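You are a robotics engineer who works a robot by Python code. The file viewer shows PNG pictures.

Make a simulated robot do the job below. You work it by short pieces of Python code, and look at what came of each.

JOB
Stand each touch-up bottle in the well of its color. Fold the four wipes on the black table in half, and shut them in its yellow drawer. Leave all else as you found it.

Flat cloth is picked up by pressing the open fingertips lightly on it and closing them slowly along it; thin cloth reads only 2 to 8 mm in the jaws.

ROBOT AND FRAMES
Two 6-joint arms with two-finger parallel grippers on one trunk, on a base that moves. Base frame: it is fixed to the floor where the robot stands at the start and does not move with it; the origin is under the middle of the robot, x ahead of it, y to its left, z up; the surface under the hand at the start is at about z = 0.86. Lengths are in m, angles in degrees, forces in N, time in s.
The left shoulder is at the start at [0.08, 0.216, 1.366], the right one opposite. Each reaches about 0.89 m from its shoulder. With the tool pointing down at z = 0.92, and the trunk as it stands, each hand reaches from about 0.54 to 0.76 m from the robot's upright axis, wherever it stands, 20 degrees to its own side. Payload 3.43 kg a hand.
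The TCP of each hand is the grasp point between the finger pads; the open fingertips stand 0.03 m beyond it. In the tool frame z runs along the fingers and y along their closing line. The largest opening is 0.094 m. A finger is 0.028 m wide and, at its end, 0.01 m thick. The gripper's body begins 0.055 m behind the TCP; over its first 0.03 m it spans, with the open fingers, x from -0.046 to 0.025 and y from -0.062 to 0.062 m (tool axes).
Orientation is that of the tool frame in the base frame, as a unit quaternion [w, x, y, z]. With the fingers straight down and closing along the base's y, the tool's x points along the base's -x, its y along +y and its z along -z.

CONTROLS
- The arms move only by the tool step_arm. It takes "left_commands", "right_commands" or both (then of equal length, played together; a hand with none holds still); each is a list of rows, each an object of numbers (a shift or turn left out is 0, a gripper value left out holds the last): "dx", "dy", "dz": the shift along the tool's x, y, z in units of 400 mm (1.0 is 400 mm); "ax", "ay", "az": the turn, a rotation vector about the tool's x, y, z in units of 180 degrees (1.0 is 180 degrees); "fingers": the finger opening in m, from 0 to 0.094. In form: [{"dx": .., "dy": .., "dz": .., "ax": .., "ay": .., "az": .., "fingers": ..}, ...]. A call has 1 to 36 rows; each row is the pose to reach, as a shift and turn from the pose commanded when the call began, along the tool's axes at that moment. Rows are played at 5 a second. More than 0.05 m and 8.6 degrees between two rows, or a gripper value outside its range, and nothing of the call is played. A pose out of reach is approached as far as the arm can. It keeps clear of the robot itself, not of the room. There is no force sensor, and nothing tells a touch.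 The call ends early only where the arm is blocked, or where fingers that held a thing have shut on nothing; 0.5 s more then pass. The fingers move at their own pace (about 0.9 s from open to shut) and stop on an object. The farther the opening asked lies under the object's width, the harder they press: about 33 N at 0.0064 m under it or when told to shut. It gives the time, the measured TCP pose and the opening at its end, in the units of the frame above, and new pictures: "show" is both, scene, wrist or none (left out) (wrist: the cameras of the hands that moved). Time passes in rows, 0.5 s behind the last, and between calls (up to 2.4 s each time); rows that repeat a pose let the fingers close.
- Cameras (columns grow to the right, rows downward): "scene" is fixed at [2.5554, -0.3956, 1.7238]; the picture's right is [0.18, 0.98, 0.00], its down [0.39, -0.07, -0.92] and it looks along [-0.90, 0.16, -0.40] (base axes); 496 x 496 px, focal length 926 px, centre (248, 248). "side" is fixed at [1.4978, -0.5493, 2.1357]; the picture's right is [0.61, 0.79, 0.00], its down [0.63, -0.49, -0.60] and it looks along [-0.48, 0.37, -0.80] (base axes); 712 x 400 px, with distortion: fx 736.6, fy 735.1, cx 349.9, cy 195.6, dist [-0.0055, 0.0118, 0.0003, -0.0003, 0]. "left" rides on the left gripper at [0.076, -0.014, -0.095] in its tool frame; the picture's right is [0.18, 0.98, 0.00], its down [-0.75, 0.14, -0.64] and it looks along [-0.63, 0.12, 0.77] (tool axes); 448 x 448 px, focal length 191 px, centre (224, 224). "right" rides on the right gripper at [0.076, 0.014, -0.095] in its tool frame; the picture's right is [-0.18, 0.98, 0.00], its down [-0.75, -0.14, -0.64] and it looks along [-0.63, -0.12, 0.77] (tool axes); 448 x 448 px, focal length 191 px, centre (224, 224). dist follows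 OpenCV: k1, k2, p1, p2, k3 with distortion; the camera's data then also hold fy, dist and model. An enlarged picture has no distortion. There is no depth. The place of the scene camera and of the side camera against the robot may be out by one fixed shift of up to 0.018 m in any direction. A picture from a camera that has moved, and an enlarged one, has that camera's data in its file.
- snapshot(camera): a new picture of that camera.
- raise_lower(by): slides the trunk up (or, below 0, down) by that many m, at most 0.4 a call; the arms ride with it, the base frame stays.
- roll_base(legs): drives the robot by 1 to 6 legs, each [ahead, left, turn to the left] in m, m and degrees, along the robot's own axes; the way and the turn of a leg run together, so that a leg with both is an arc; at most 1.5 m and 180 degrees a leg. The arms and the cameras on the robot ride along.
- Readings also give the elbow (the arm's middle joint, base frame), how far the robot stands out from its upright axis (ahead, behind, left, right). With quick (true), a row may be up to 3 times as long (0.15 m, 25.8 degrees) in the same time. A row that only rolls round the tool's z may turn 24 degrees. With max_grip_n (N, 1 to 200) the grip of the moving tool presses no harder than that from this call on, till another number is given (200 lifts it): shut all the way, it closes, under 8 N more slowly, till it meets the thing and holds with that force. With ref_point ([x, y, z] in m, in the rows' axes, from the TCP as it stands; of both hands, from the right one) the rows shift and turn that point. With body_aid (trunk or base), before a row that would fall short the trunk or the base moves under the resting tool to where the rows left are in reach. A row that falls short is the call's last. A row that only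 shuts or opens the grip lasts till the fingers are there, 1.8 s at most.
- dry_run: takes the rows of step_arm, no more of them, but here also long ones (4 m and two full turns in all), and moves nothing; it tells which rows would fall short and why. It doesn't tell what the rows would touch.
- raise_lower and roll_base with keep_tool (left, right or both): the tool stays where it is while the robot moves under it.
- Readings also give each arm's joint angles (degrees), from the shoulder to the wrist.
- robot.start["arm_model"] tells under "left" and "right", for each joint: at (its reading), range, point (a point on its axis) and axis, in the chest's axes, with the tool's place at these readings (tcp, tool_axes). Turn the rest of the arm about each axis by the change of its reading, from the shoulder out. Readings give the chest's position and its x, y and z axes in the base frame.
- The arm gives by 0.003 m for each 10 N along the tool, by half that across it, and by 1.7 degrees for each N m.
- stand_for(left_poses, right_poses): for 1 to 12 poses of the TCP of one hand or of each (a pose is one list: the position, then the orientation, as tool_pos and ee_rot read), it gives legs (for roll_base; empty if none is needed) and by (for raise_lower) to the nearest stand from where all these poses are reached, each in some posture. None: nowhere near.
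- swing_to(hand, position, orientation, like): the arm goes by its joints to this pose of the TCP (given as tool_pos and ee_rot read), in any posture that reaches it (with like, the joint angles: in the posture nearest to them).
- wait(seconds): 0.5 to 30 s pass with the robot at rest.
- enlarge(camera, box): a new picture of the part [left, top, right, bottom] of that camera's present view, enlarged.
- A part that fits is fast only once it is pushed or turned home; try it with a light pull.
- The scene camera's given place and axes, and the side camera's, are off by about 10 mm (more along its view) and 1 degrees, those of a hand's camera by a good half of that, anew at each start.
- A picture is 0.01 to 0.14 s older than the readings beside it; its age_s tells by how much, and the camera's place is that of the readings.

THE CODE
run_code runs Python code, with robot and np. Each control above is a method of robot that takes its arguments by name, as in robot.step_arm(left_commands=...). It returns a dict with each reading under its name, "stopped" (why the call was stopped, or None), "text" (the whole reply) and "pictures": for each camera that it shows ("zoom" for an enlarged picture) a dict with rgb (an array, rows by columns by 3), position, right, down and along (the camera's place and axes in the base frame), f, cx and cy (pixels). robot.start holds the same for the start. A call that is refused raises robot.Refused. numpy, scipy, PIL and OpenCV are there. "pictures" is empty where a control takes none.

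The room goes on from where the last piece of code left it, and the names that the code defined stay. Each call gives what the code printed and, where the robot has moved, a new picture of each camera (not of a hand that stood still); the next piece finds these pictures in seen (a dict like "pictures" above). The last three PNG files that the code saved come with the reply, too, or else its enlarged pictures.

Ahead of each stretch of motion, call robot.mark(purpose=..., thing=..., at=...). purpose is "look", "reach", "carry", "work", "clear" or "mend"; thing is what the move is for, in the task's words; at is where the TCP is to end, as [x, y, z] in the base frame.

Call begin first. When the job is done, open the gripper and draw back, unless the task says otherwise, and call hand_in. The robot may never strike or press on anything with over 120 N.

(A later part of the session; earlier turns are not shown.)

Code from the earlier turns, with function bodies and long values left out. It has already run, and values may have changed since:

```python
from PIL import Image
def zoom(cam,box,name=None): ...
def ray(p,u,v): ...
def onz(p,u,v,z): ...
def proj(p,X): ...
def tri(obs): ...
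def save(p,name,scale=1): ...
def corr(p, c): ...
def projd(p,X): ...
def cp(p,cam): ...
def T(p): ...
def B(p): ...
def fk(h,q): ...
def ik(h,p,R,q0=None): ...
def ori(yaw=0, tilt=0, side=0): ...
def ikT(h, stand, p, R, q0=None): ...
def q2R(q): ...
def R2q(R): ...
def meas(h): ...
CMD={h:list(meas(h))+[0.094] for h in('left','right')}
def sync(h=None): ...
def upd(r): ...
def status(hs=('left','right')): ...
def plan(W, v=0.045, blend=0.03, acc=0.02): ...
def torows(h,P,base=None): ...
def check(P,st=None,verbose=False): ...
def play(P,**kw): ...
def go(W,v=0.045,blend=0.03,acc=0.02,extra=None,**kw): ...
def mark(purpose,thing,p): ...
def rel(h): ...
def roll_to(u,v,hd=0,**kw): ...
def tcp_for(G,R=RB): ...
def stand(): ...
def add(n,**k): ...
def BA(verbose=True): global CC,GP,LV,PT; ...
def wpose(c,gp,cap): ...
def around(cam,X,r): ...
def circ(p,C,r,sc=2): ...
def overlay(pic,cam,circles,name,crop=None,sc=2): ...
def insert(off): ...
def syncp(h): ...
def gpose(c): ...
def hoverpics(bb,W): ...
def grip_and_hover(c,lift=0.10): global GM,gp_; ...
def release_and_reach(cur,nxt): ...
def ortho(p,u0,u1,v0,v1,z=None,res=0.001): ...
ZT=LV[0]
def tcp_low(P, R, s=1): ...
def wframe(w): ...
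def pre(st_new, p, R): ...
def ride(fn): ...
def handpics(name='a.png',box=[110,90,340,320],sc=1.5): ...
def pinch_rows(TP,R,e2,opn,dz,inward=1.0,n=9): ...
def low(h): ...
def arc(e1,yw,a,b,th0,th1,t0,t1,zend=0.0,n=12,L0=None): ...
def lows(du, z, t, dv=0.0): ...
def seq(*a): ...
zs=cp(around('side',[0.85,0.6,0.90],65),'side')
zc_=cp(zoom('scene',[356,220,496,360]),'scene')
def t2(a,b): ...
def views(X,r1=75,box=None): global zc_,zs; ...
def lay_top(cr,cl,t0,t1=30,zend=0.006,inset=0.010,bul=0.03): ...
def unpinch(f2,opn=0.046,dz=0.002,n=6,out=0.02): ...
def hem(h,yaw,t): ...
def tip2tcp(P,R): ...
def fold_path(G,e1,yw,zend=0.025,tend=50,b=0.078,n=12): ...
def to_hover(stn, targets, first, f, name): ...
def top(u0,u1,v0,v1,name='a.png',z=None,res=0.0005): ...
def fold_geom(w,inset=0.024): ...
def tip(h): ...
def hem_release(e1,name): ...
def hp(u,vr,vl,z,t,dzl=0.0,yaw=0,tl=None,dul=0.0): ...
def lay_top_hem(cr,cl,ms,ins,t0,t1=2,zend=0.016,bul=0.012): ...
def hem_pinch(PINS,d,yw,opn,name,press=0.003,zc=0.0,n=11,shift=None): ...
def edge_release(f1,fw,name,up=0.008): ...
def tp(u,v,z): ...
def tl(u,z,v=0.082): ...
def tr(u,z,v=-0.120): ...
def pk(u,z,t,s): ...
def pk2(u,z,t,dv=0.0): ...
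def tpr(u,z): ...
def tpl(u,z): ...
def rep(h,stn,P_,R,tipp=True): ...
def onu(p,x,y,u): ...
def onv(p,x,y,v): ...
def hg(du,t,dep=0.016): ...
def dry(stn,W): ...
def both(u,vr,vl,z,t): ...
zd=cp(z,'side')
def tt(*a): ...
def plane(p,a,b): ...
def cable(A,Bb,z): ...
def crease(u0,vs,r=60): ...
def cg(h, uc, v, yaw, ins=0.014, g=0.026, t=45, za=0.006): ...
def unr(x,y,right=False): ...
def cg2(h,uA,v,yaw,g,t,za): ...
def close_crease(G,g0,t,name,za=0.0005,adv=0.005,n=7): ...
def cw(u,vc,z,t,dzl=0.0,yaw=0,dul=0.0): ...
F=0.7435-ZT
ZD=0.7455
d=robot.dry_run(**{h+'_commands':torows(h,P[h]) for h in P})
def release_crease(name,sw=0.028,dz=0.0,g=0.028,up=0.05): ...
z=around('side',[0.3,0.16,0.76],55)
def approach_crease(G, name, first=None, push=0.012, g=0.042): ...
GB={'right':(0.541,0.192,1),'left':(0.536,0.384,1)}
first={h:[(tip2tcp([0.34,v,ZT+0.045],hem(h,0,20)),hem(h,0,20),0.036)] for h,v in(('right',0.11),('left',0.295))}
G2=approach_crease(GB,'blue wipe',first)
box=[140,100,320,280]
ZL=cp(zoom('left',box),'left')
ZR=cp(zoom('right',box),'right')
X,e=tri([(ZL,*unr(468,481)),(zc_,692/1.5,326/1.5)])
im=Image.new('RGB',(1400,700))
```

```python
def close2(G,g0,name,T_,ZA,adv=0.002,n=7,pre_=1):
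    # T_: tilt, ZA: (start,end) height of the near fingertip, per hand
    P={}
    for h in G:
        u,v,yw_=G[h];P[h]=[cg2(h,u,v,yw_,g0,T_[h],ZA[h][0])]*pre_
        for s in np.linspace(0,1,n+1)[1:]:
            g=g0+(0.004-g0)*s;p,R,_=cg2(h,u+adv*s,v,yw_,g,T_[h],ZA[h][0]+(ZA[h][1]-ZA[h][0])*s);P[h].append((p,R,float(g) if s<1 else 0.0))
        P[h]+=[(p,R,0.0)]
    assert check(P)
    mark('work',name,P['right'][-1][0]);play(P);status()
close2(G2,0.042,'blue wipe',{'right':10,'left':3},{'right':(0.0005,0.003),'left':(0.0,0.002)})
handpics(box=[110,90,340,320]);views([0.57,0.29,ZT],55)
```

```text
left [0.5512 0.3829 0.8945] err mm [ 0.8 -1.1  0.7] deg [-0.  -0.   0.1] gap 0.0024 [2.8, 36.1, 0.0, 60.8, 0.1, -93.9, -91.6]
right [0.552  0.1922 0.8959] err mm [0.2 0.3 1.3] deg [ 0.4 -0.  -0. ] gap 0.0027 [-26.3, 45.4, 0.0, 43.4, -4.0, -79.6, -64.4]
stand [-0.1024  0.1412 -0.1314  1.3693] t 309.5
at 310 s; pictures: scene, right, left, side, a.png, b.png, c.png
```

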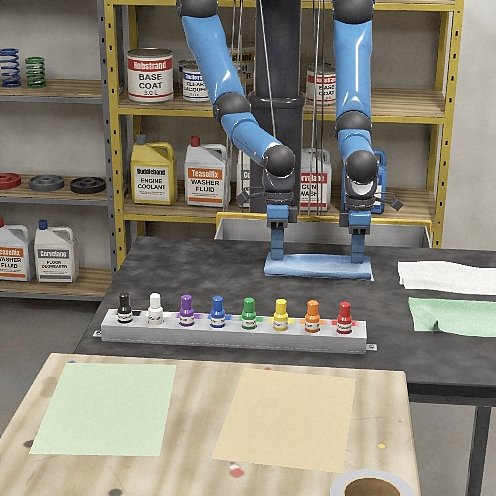

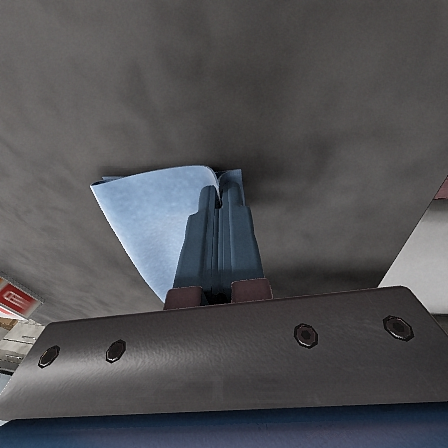

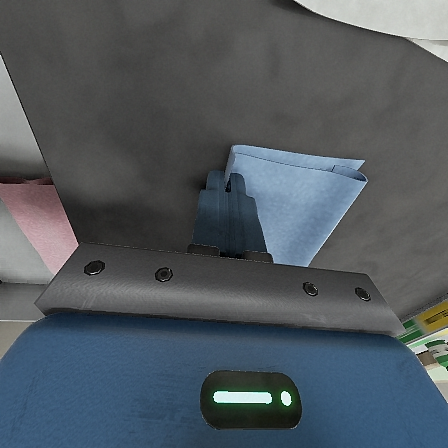

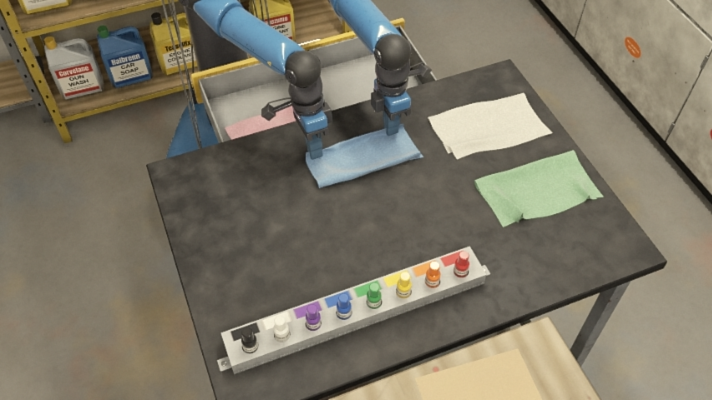

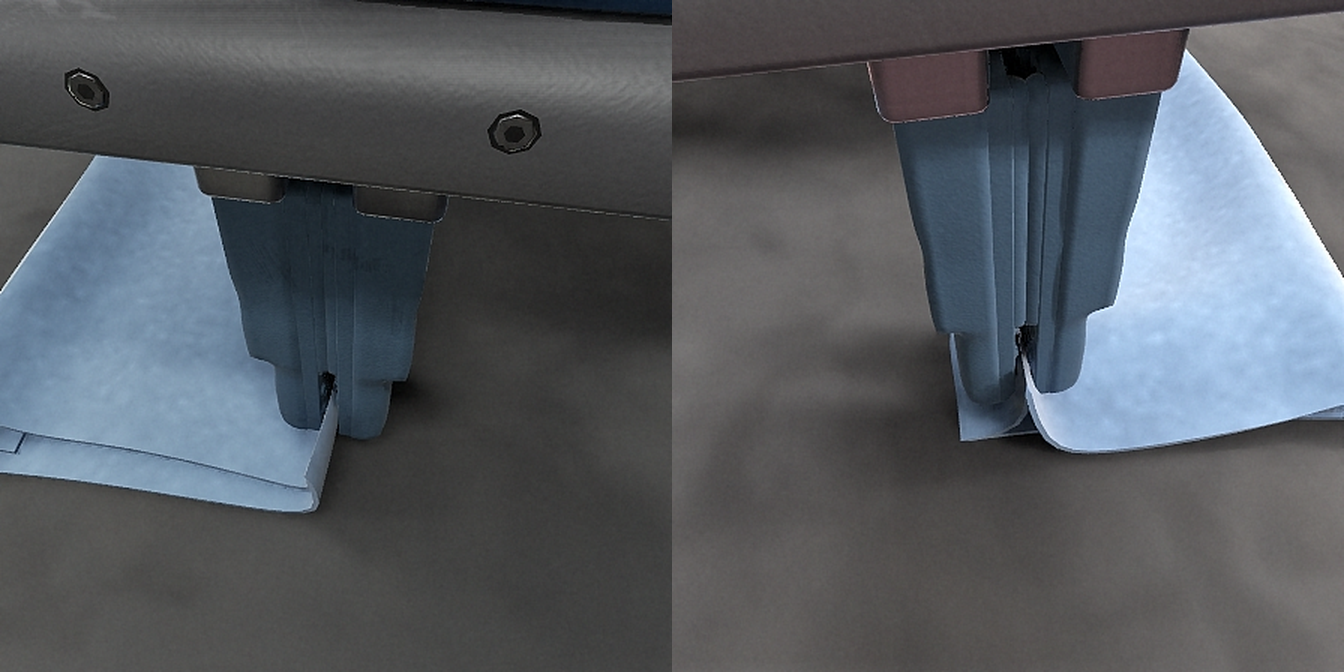

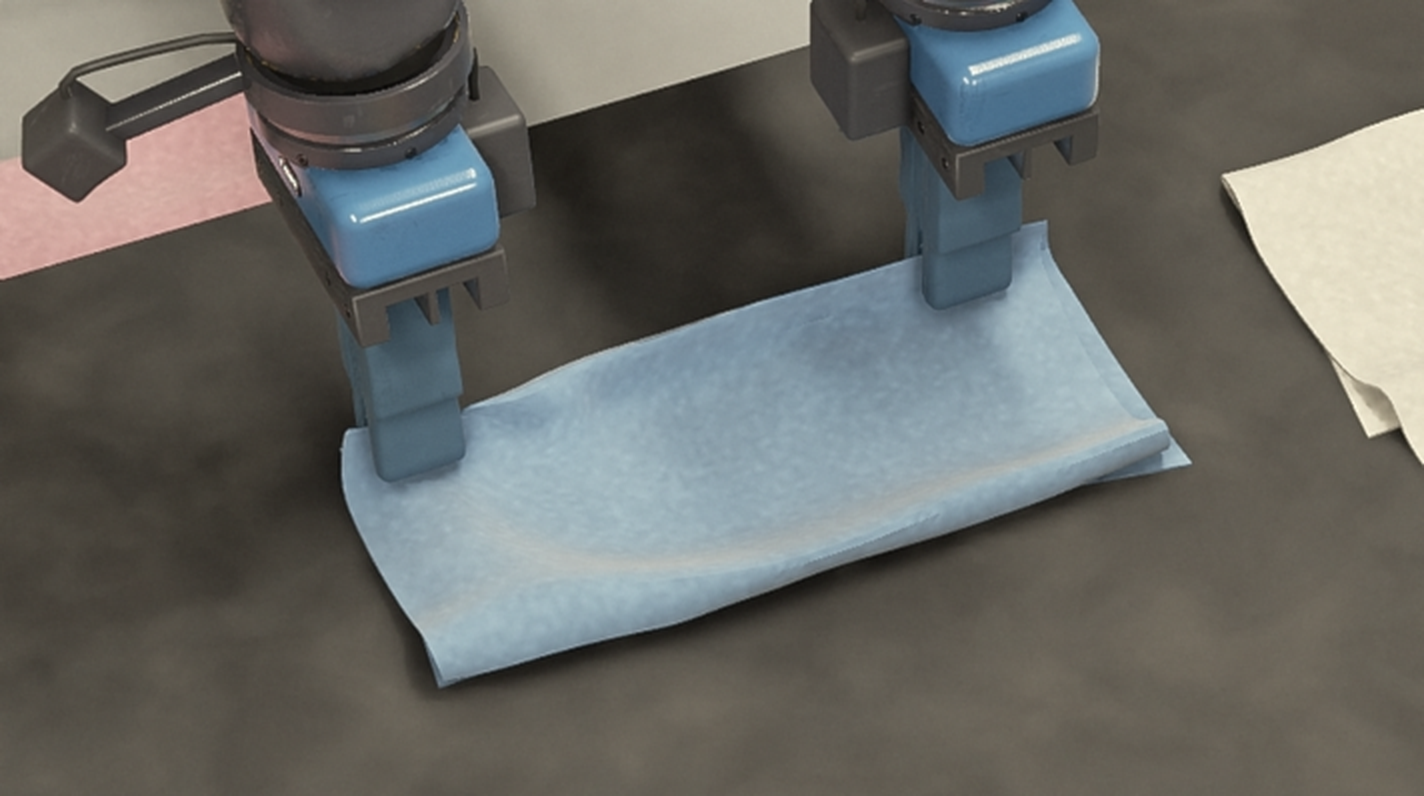

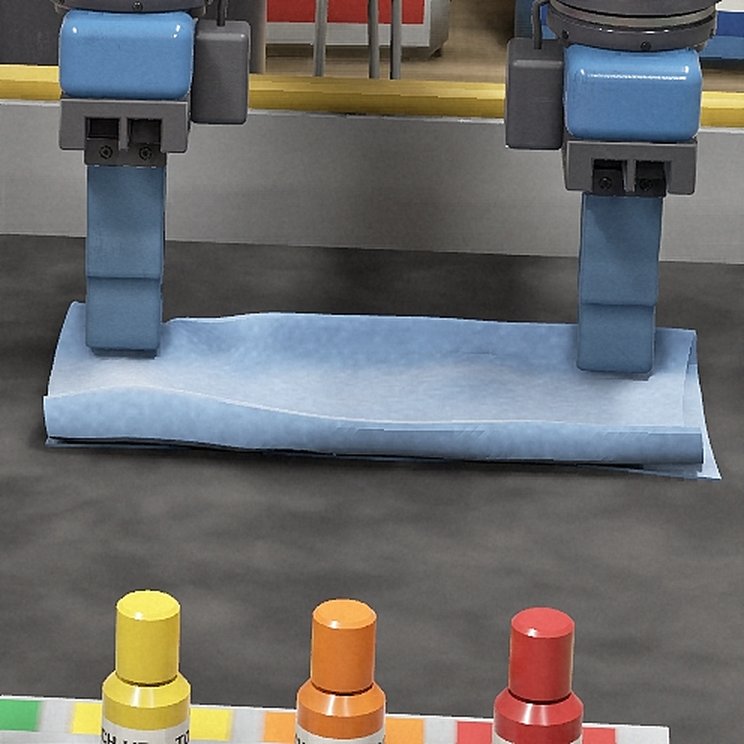

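```python
for h in('left','right'): print(tip(h)-[0,0,ZT])
OFF=(-0.096,0.096)
W=seq(cw(0.556,0.288,0.02,8,dul=-0.004),cw(0.575,0.28,0.11,22,dul=-0.002),cw(0.56,0.26,0.165,28),cw(0.47,0.20,0.165,28))
P=plan(W,v=[0.01,0.025,0.03,0.03],blend=0.03);assert check(P,verbose=True)
mark('carry','blue wipe',W['right'][-1][0]);play(P);status()
views([0.47,0.20,ZT+0.08],80);handpics(box=[110,50,340,280])
```

```text
[0.552  0.384  0.0021]
[0.557  0.192  0.0033]
right rows 13 worst 0.0 min [ -27.   21.    0.   43.  -12. -107.  -71.] max [-25.  46.   0. 112.  -4. -80. -64.] elbow z 1.045
left rows 13 worst 0.0 min [  -9.   17.    0.   64.   -4. -108.  -93.] max [  3.  35.   0. 119.   1. -94. -83.] elbow z 1.033
left [0.457  0.2942 1.0535] err mm [ 1.1 -1.8  0.3] deg [ 0.4  0.4 -0. ] gap 0.0024 [-9.2, 17.0, 0.0, 118.8, -4.7, -108.5, -83.4]
right [0.4558 0.1045 1.0543] err mm [-0.1  0.5  1.1] deg [ 0.1  0.1 -0. ] gap 0.0027 [-25.1, 21.2, 0.0, 112.0, -11.8, -107.2, -71.0]
stand [-0.1026  0.1411 -0.1258  1.3693] t 312.8
at 314 s; pictures: scene, right, left, side, b.png, c.png, a.png
```

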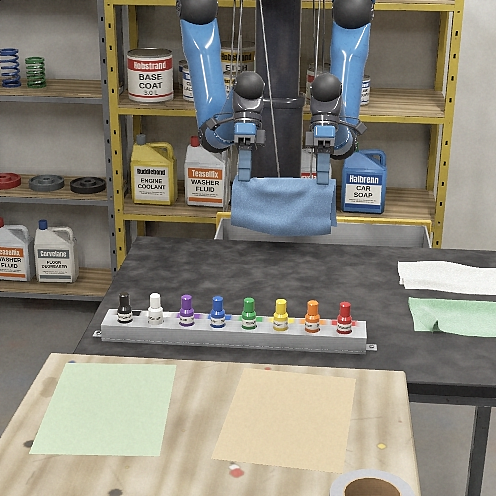

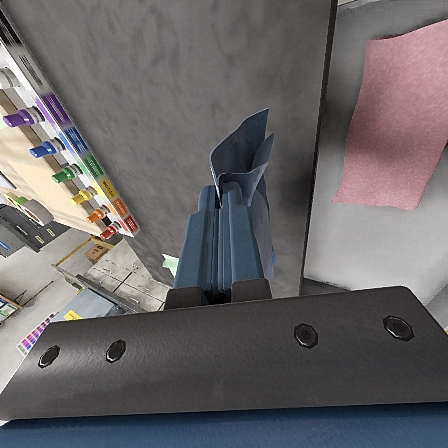

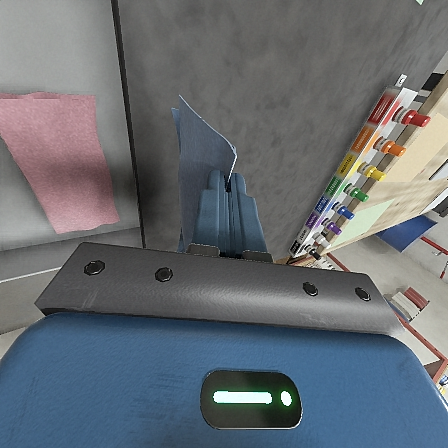

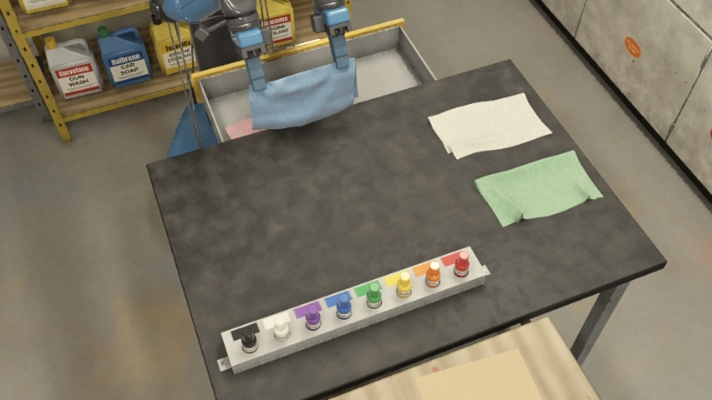

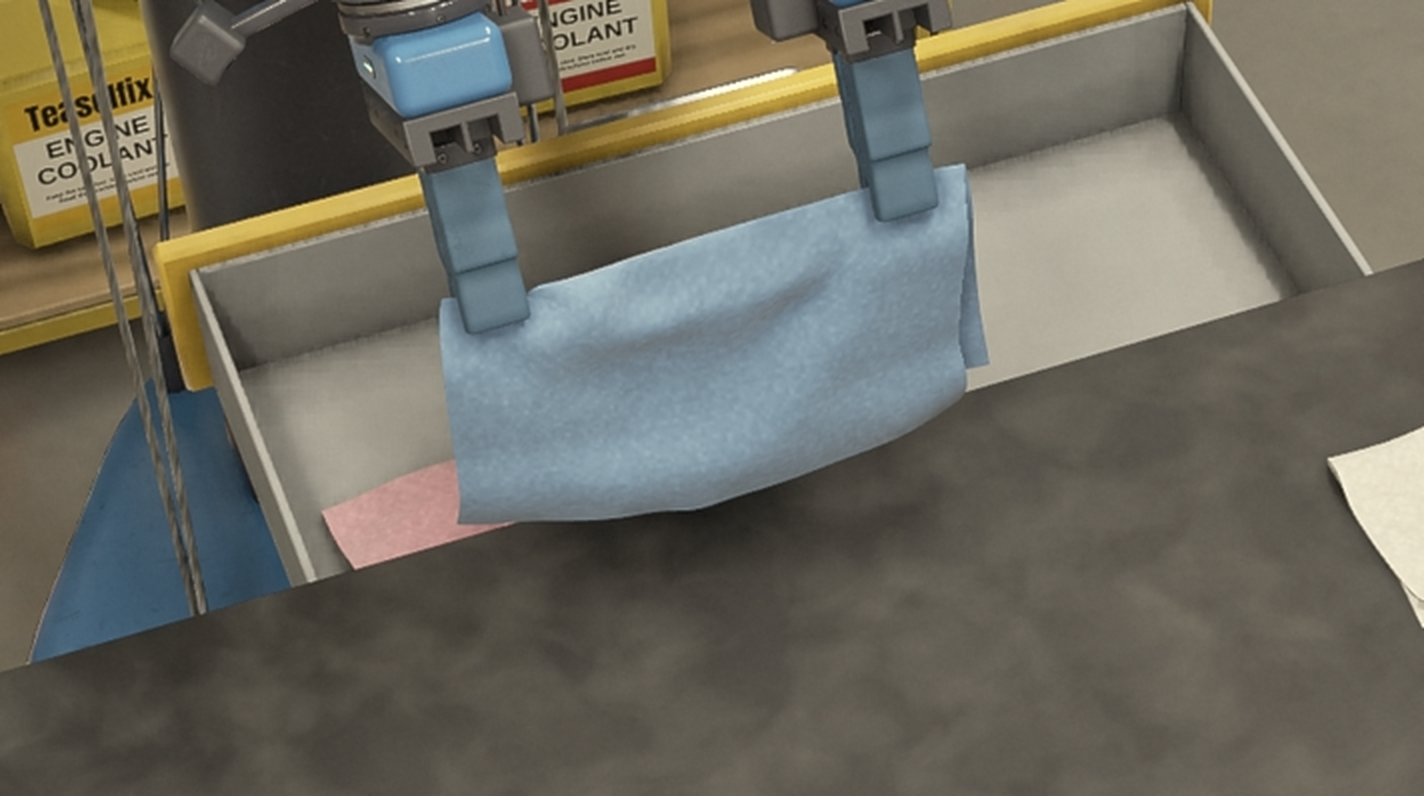

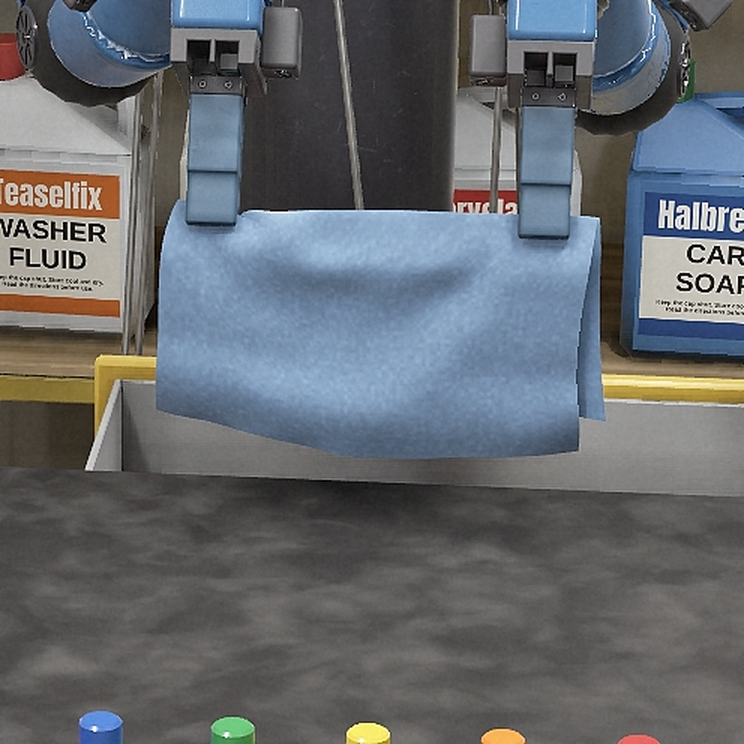

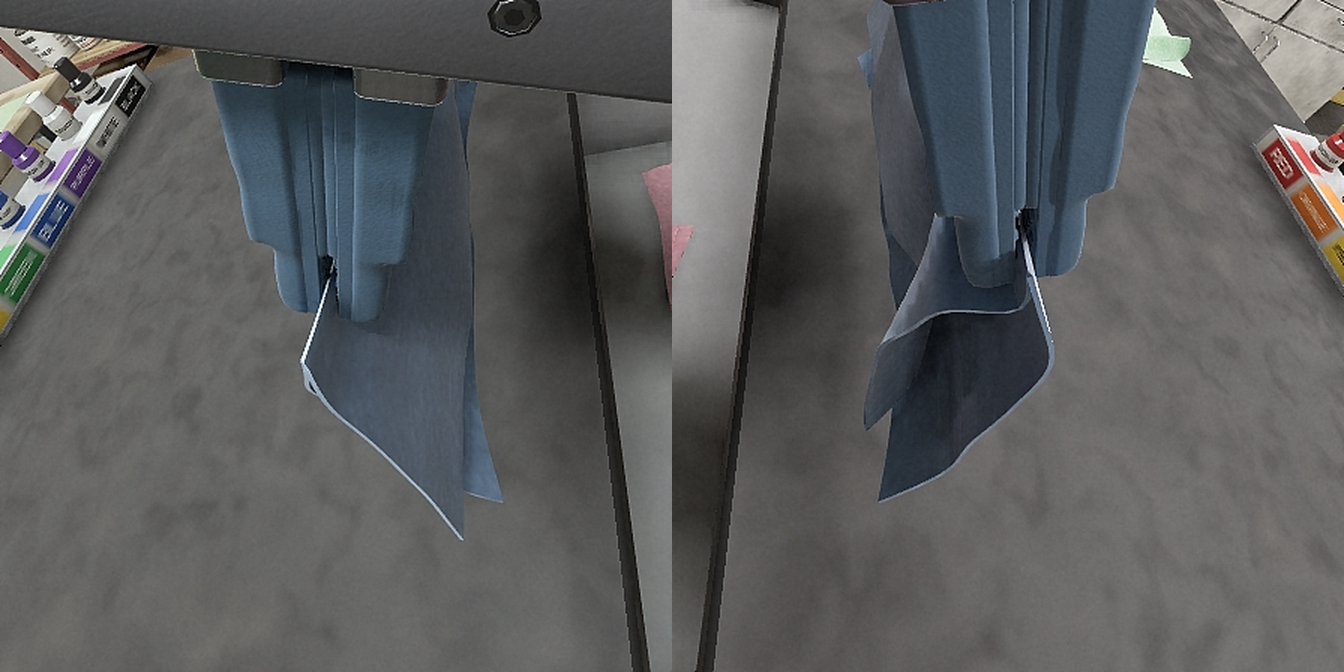

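```python
box=[110,50,340,280];ZL=cp(zoom('left',box),'left');ZR=cp(zoom('right',box),'right')
def t3(s=None,c=None,l=None,r=None):
    a=[]
    if s: a.append((zs,s[0]/2,s[1]/2))
    if c: a.append((zc_,c[0]/1.5,c[1]/1.5))
    if l: a.append((ZL,*unr(*l)))
    if r: a.append((ZR,*unr(*r,True)))
    X,e=tri(a);return np.round(T(X)-[0,0,ZT],4),round(max(e),4)
print('top r',t3((458,522),(156,410),r=(879,501)));print('top l',t3((966,393),(579,451),l=(503,502)));print('bot l',t3((988,364),(605,420),l=(463,540)))
print('apex r',t3((441,300),(178,200)),'apex l',t3((965,165),(600,218)),'top mid',t3((700,510),(360,456)))
for v in(0.075,0.08,0.085,0.09,0.095): print('bot r',np.round(onv(ZR,*unr(866,430,True),v)-[0,0,ZT],4))
z=zoom('left',[150,190,230,270]);save(z,'a.png',1.5);ZL2=cp(z,'left')
z=zoom('right',[225,95,305,175]);save(z,'b.png',1.5)
```

```text
top r (array([0.4714, 0.0736, 0.0527]), 0.0011)
top l (array([0.4669, 0.3201, 0.0365]), 0.0048)
bot l (array([0.473 , 0.3334, 0.0577]), 0.0011)
apex r (array([0.4619, 0.0841, 0.179 ]), 0.0002) apex l (array([0.467 , 0.3249, 0.1786]), 0.0004) top mid (array([0.4863, 0.1885, 0.033 ]), 0.0051)
bot r [0.4465 0.075  0.1226]
bot r [0.4513 0.08   0.1064]
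bot r [0.456  0.085  0.0902]
bot r [0.4608 0.09   0.074 ]
bot r [0.4656 0.095  0.0578]
at 315 s; pictures: a.png, b.png
```

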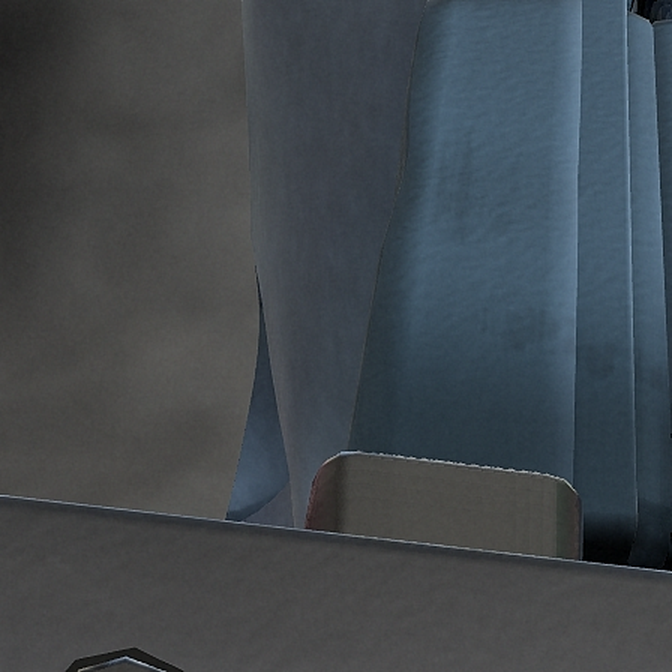

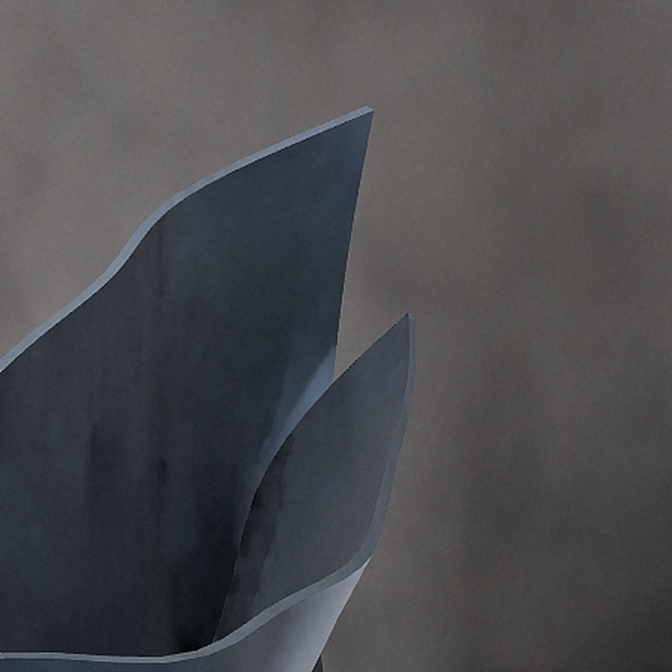

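```python
vc=0.158
W=seq(cw(0.385,0.172,0.158,24),cw(0.225,vc,F+0.185,6),cw(0.203,vc,F+0.142,2),cw(0.210,vc,F+0.122,2),cw(0.203,vc,F+0.108,2))
P=plan(W,v=[0.028,0.03,0.016,0.008,0.008],blend=[0.04,0.025,0.008,0.005,0]);assert check(P,verbose=True)
d=robot.dry_run(**{h+'_commands':torows(h,P[h]) for h in P});print(d['text'][:300]);assert d['text'].startswith('every row')
mark('carry','blue wipe',W['right'][-1][0]);play(P);status()
handpics(box=[110,50,340,280]);z=around('side',[0.21,0.16,0.80],55);save(z,'b.png',2);zs=cp(z,'side')
```

```text
right rows 17 worst 15.2 min [ -32.  -14.    0.  114.  -12. -115.  -71.] max [ -25.   20.    0.  135.   -1. -108.  -58.] elbow z 1.005
left rows 17 worst 13.4 min [ -25.  -17.    0.  121.   -7. -115.  -83.] max [ -10.   15.    0.  138.   -1. -108.  -65.] elbow z 1.005
Traceback (most recent call last):
  File "code124", line 3, in <module>
    P=plan(W,v=[0.028,0.03,0.016,0.008,0.008],blend=[0.04,0.025,0.008,0.005,0]);assert check(P,verbose=True)
                                                                                       ~~~~~^^^^^^^^^^^^^^^^
AssertionError
at 315 s; pictures: none, as the robot has not moved
```

```python
W=seq(cw(0.385,0.172,0.158,30),cw(0.232,vc,F+0.180,15),cw(0.203,vc,F+0.142,7),cw(0.210,vc,F+0.122,4),cw(0.203,vc,F+0.108,3))
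P=plan(W,v=[0.028,0.03,0.016,0.008,0.008],blend=[0.04,0.025,0.008,0.005,0]);assert check(P,verbose=True)
d=robot.dry_run(**{h+'_commands':torows(h,P[h]) for h in P});print(d['text'][:400]);assert d['text'].startswith('every row')
mark('carry','blue wipe',W['right'][-1][0]);play(P);status()
handpics(box=[110,50,340,280]);z=around('side',[0.21,0.16,0.80],55);save(z,'b.png',2);zs=cp(z,'side')
```

```text
right rows 17 worst 0.0 min [ -35.  -15.    0.  115.  -14. -112.  -71.] max [ -25.   19.    0.  136.   -2. -108.  -57.] elbow z 1.005
left rows 17 worst 0.0 min [ -28.  -18.    0.  122.   -9. -110.  -83.] max [ -10.   15.    0.  139.   -1. -107.  -64.] elbow z 1.005
every row is in reach
left [0.2019 0.2524 0.8823] err mm [ 0.5 -1.6  0.8] deg [ 0.2 -0.1  0.3] gap 0.0024 [-26.2, -17.4, 0.0, 127.5, -1.7, -107.5, -64.0]
right [0.2007 0.0625 0.8826] err mm [-0.7  0.5  1.1] deg [-0.1 -0.1 -0.2] gap 0.0027 [-32.9, -14.8, 0.0, 125.6, -1.8, -108.1, -57.6]
stand [-0.1027  0.1411 -0.1314  1.3693] t 318.6
at 319 s; pictures: scene, right, left, side, a.png, b.png
```

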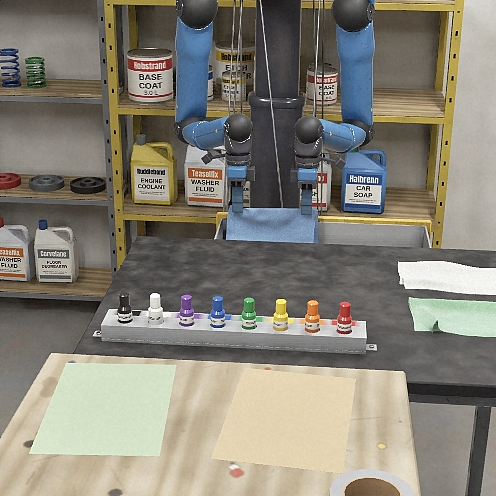

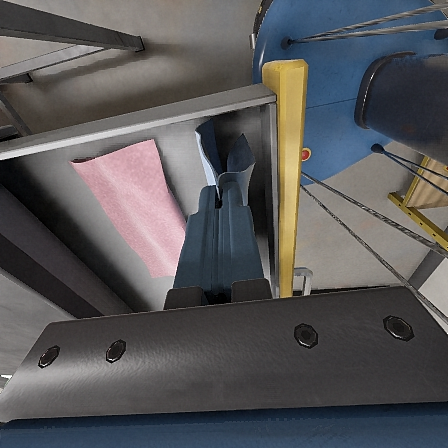

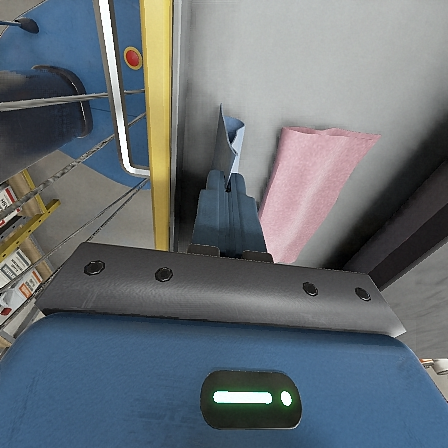

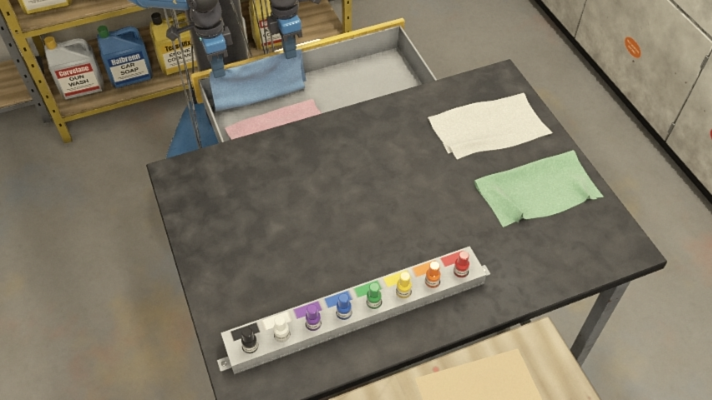

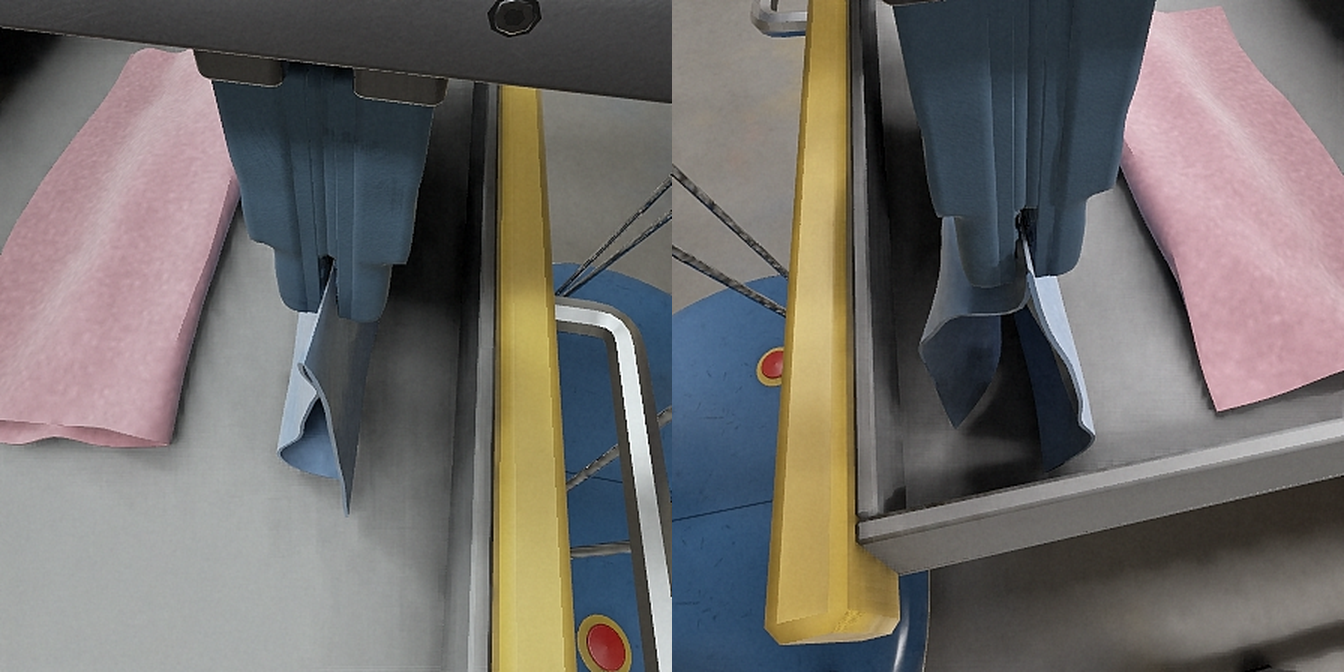

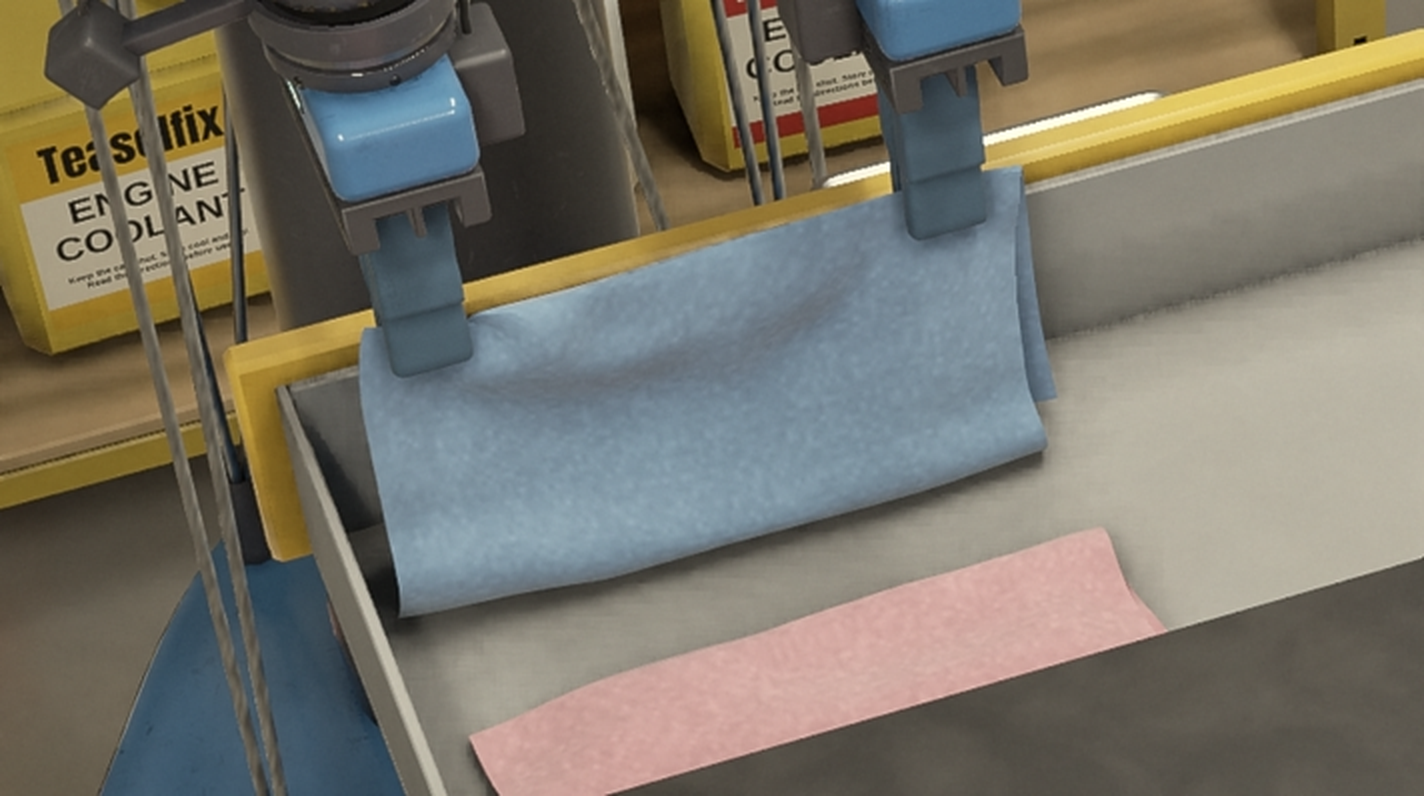

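```python
box=[110,50,340,280];ZL=cp(zoom('left',box),'left');ZR=cp(zoom('right',box),'right')
print('near layer left corner',t3((1057,398),l=(348,516))[0]-[0,0,F],'far layer left corner',T(onz(ZL,*unr(338,478),ZD)),'bow',t3((1045,448),l=(279,455))[0]-[0,0,F])
print('far layer right corner',T(onz(ZR,*unr(1045,472,True),ZD)),'near layer right corner',T(onz(ZR,*unr(957,428,True),ZD)),T(onz(ZR,*unr(957,428,True),ZD+0.012)))
im=Image.new('RGB',(1400,700))
for i,(h,b) in enumerate((('left',[190,90,270,170]),('right',[185,105,265,185]))):
    a=np.asarray(Image.fromarray(zoom(h,b)['rgb'].astype('uint8')).rotate(180).resize((700,700),Image.LANCZOS)).astype(float)
    im.paste(Image.fromarray((255*(a/255)**0.65).astype('uint8')),(700*i,0))
im.save('a.png')
```

```text
near layer left corner [0.1998 0.2907 0.0014] far layer left corner [0.2052 0.2788 0.7455] bow [0.2281 0.2764 0.0064]
far layer right corner [0.2122 0.0315 0.7455] near layer right corner [0.1841 0.0512 0.7455] [0.184  0.0479 0.7575]
at 319 s; pictures: a.png
```

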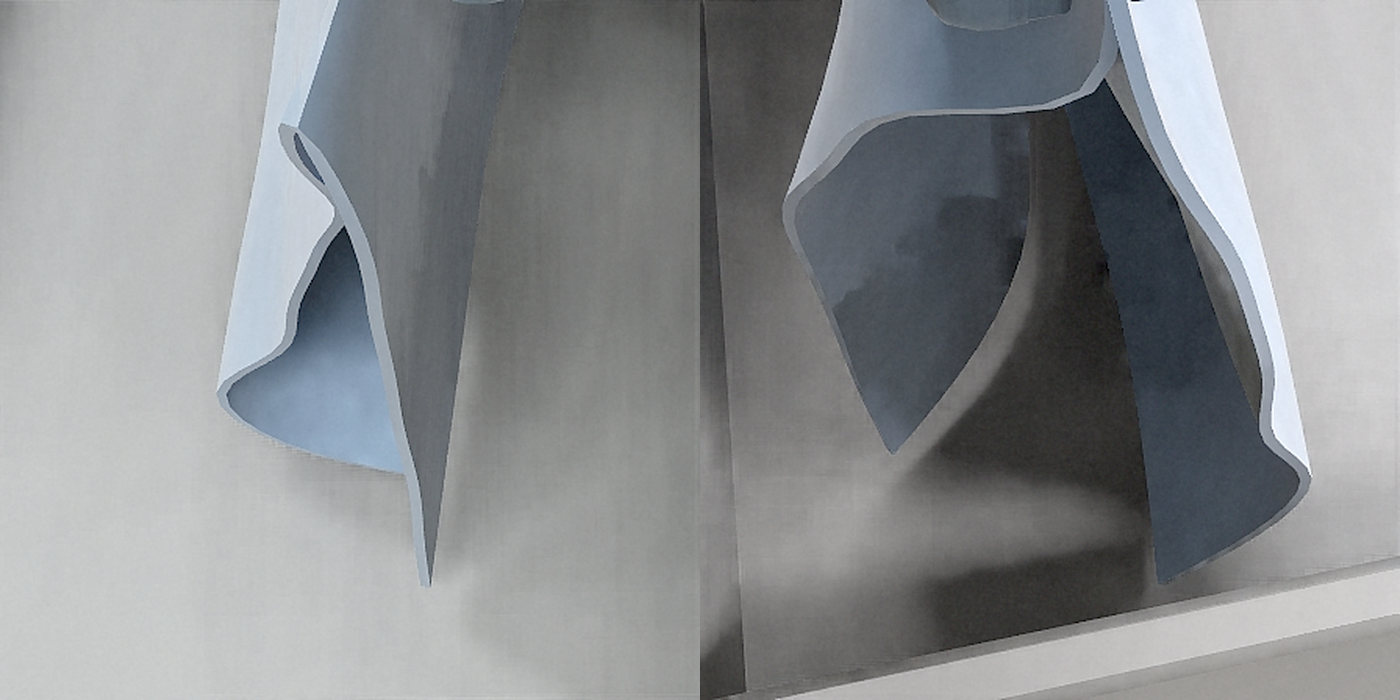

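```python
W=seq(cw(0.228,vc,F+0.106,3,dul=-0.012,dzl=-0.004),cw(0.246,vc,F+0.092,3,dul=-0.012,dzl=-0.004),cw(0.306,vc,F+0.028,2,dul=-0.003))
P=plan(W,v=[0.010,0.012,0.016],blend=0.008);assert check(P,verbose=True)
d=robot.dry_run(**{h+'_commands':torows(h,P[h]) for h in P});assert d['text'].startswith('every row'),d['text']
mark('carry','blue wipe',W['right'][-1][0]);play(P);status()
handpics(box=[70,50,370,350]);z=around('side',[0.26,0.16,0.76],55);save(z,'b.png',2);zs=cp(z,'side')
```

```text
right rows 11 worst 0.0 min [ -32.  -14.    0.   98.   -2. -108.  -67.] max [-23.  -1.   0. 124.  -1. -95. -59.] elbow z 1.005
left rows 11 worst 0.0 min [ -25.  -17.    0.  100.   -1. -107.  -72.] max [-18.  -4.   0. 127.  -1. -95. -65.] elbow z 1.005
left [0.303  0.2529 0.8016] err mm [ 1.1 -1.1  0.1] deg [0.1 0.1 0.3] gap 0.0024 [-18.0, -3.5, 0.0, 100.4, -0.7, -95.0, -71.7]
right [0.3047 0.0632 0.8022] err mm [-0.2  1.2  0.7] deg [ 0.   0.1 -0.2] gap 0.0027 [-23.4, -1.2, 0.0, 98.0, -0.8, -95.1, -66.7]
stand [-0.1023  0.1411 -0.1314  1.3693] t 321.4
at 321 s; pictures: scene, right, left, side, a.png, b.png
```

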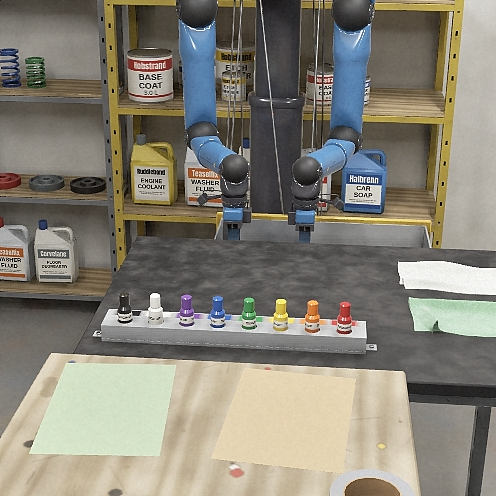

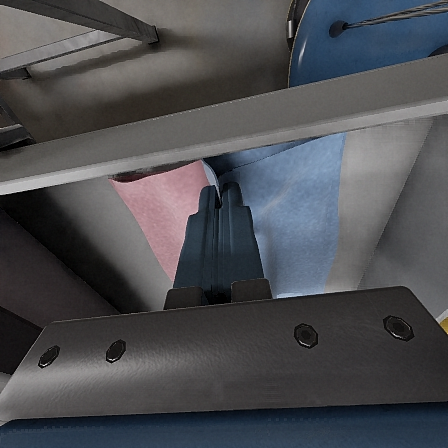

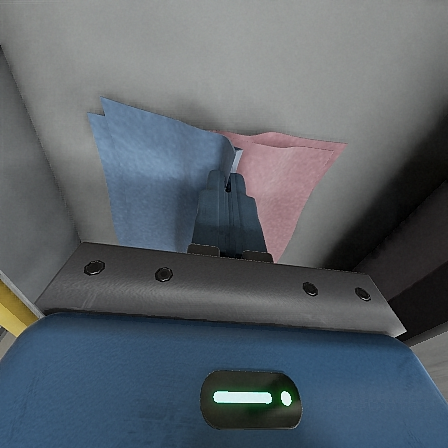

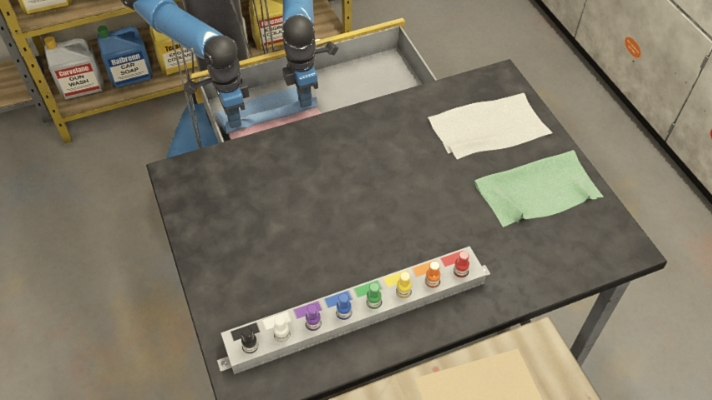

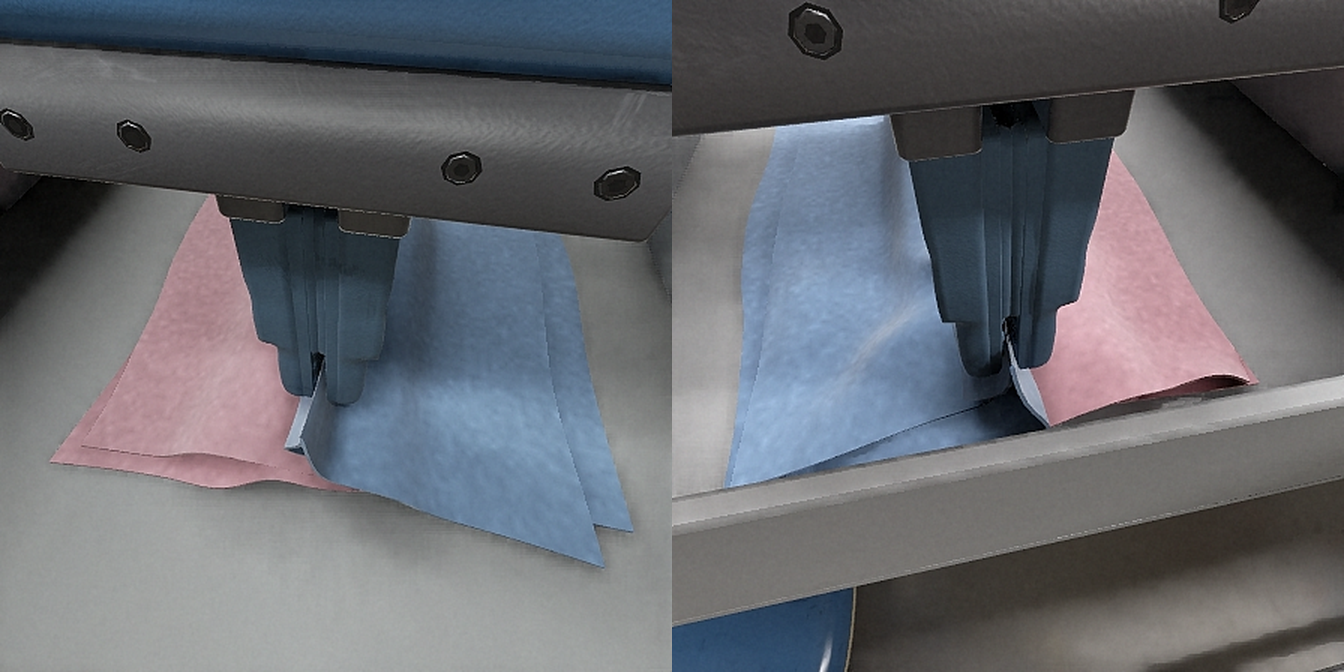

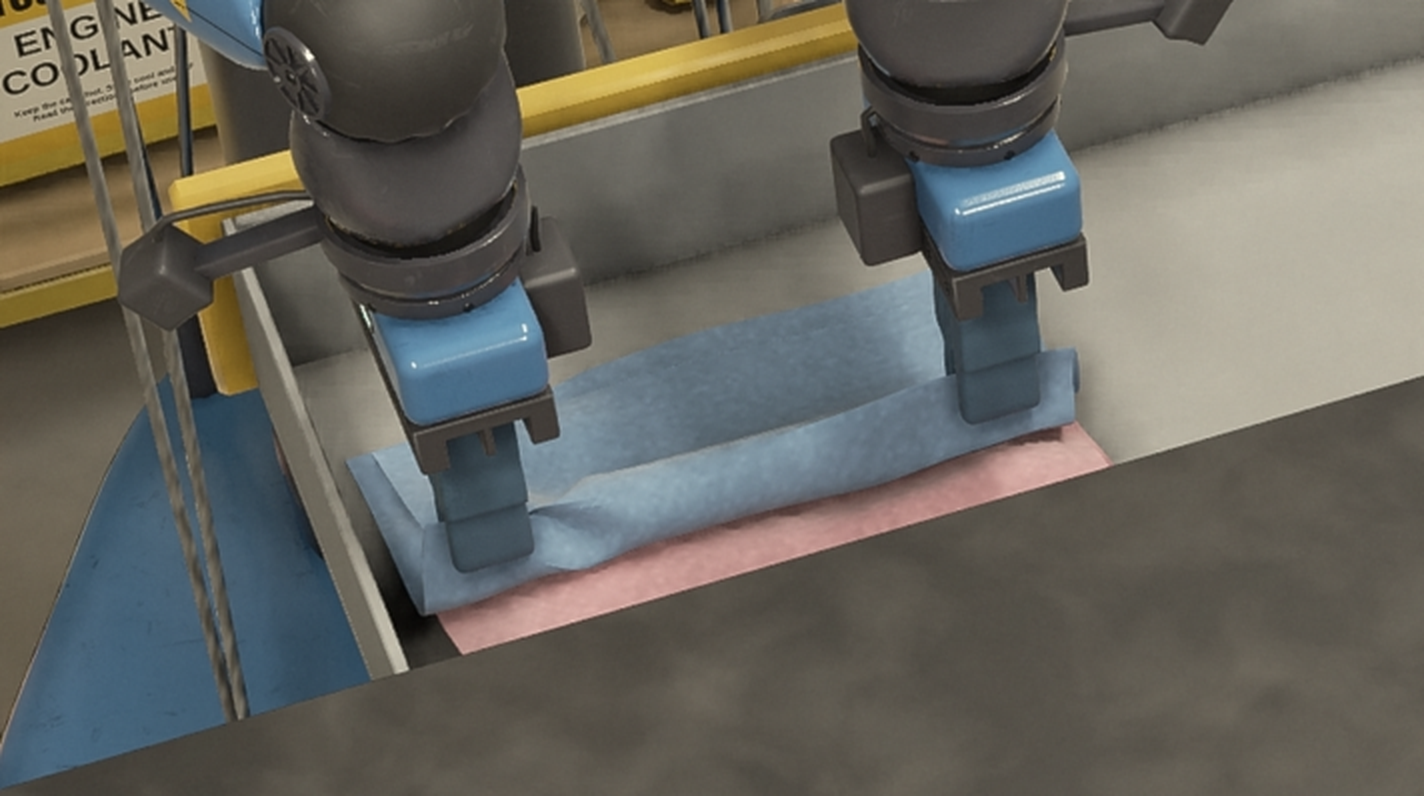

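```python
def release_crease(name,sw=0.028,dz=0.0,g=0.028,up=0.05,sg=-1):
    P={}
    for h in('right','left'):
        p,R,_=CMD[h]
        P[h]=[(p+[sg*a,0,b],R,f) for a,b,f in((0.002,0,0.012),(0.009,0,0.024),(g/2,0,g),(g/2+0.3*sw,dz*0.5,g),(g/2+0.65*sw,dz,g),(g/2+sw,dz,g),(g/2+sw+0.003,dz+0.010,g),(g/2+sw,up*0.6,g),(g/2+sw-0.008,up,g))]
    assert check(P)
    d=robot.dry_run(**{h+'_commands':torows(h,P[h]) for h in P});assert d['text'].startswith('every row'),d['text']
    mark('clear',name,P['right'][-1][0]);play(P);status()
release_crease('blue wipe',sw=0.024,dz=-0.002,sg=1,up=0.06)
handpics(box=[20,40,400,420]);z=around('side',[0.26,0.16,0.76],55);save(z,'b.png',2);zs=cp(z,'side')
```

```text
left [0.3324 0.2527 0.8617] err mm [ 0.5 -1.3  0.2] deg [ 0.1 -0.1  0.3] gap 0.0284 [-16.6, 1.7, 0.0, 105.5, -0.7, -105.2, -73.2]
right [0.3346 0.0632 0.8623] err mm [-0.3  1.2  0.8] deg [ 0.   0.1 -0.2] gap 0.0281 [-21.6, 4.0, 0.0, 103.0, -0.8, -105.1, -68.6]
stand [-0.1022  0.1412 -0.1314  1.3693] t 323.8
at 324 s; pictures: scene, right, left, side, a.png, b.png
```

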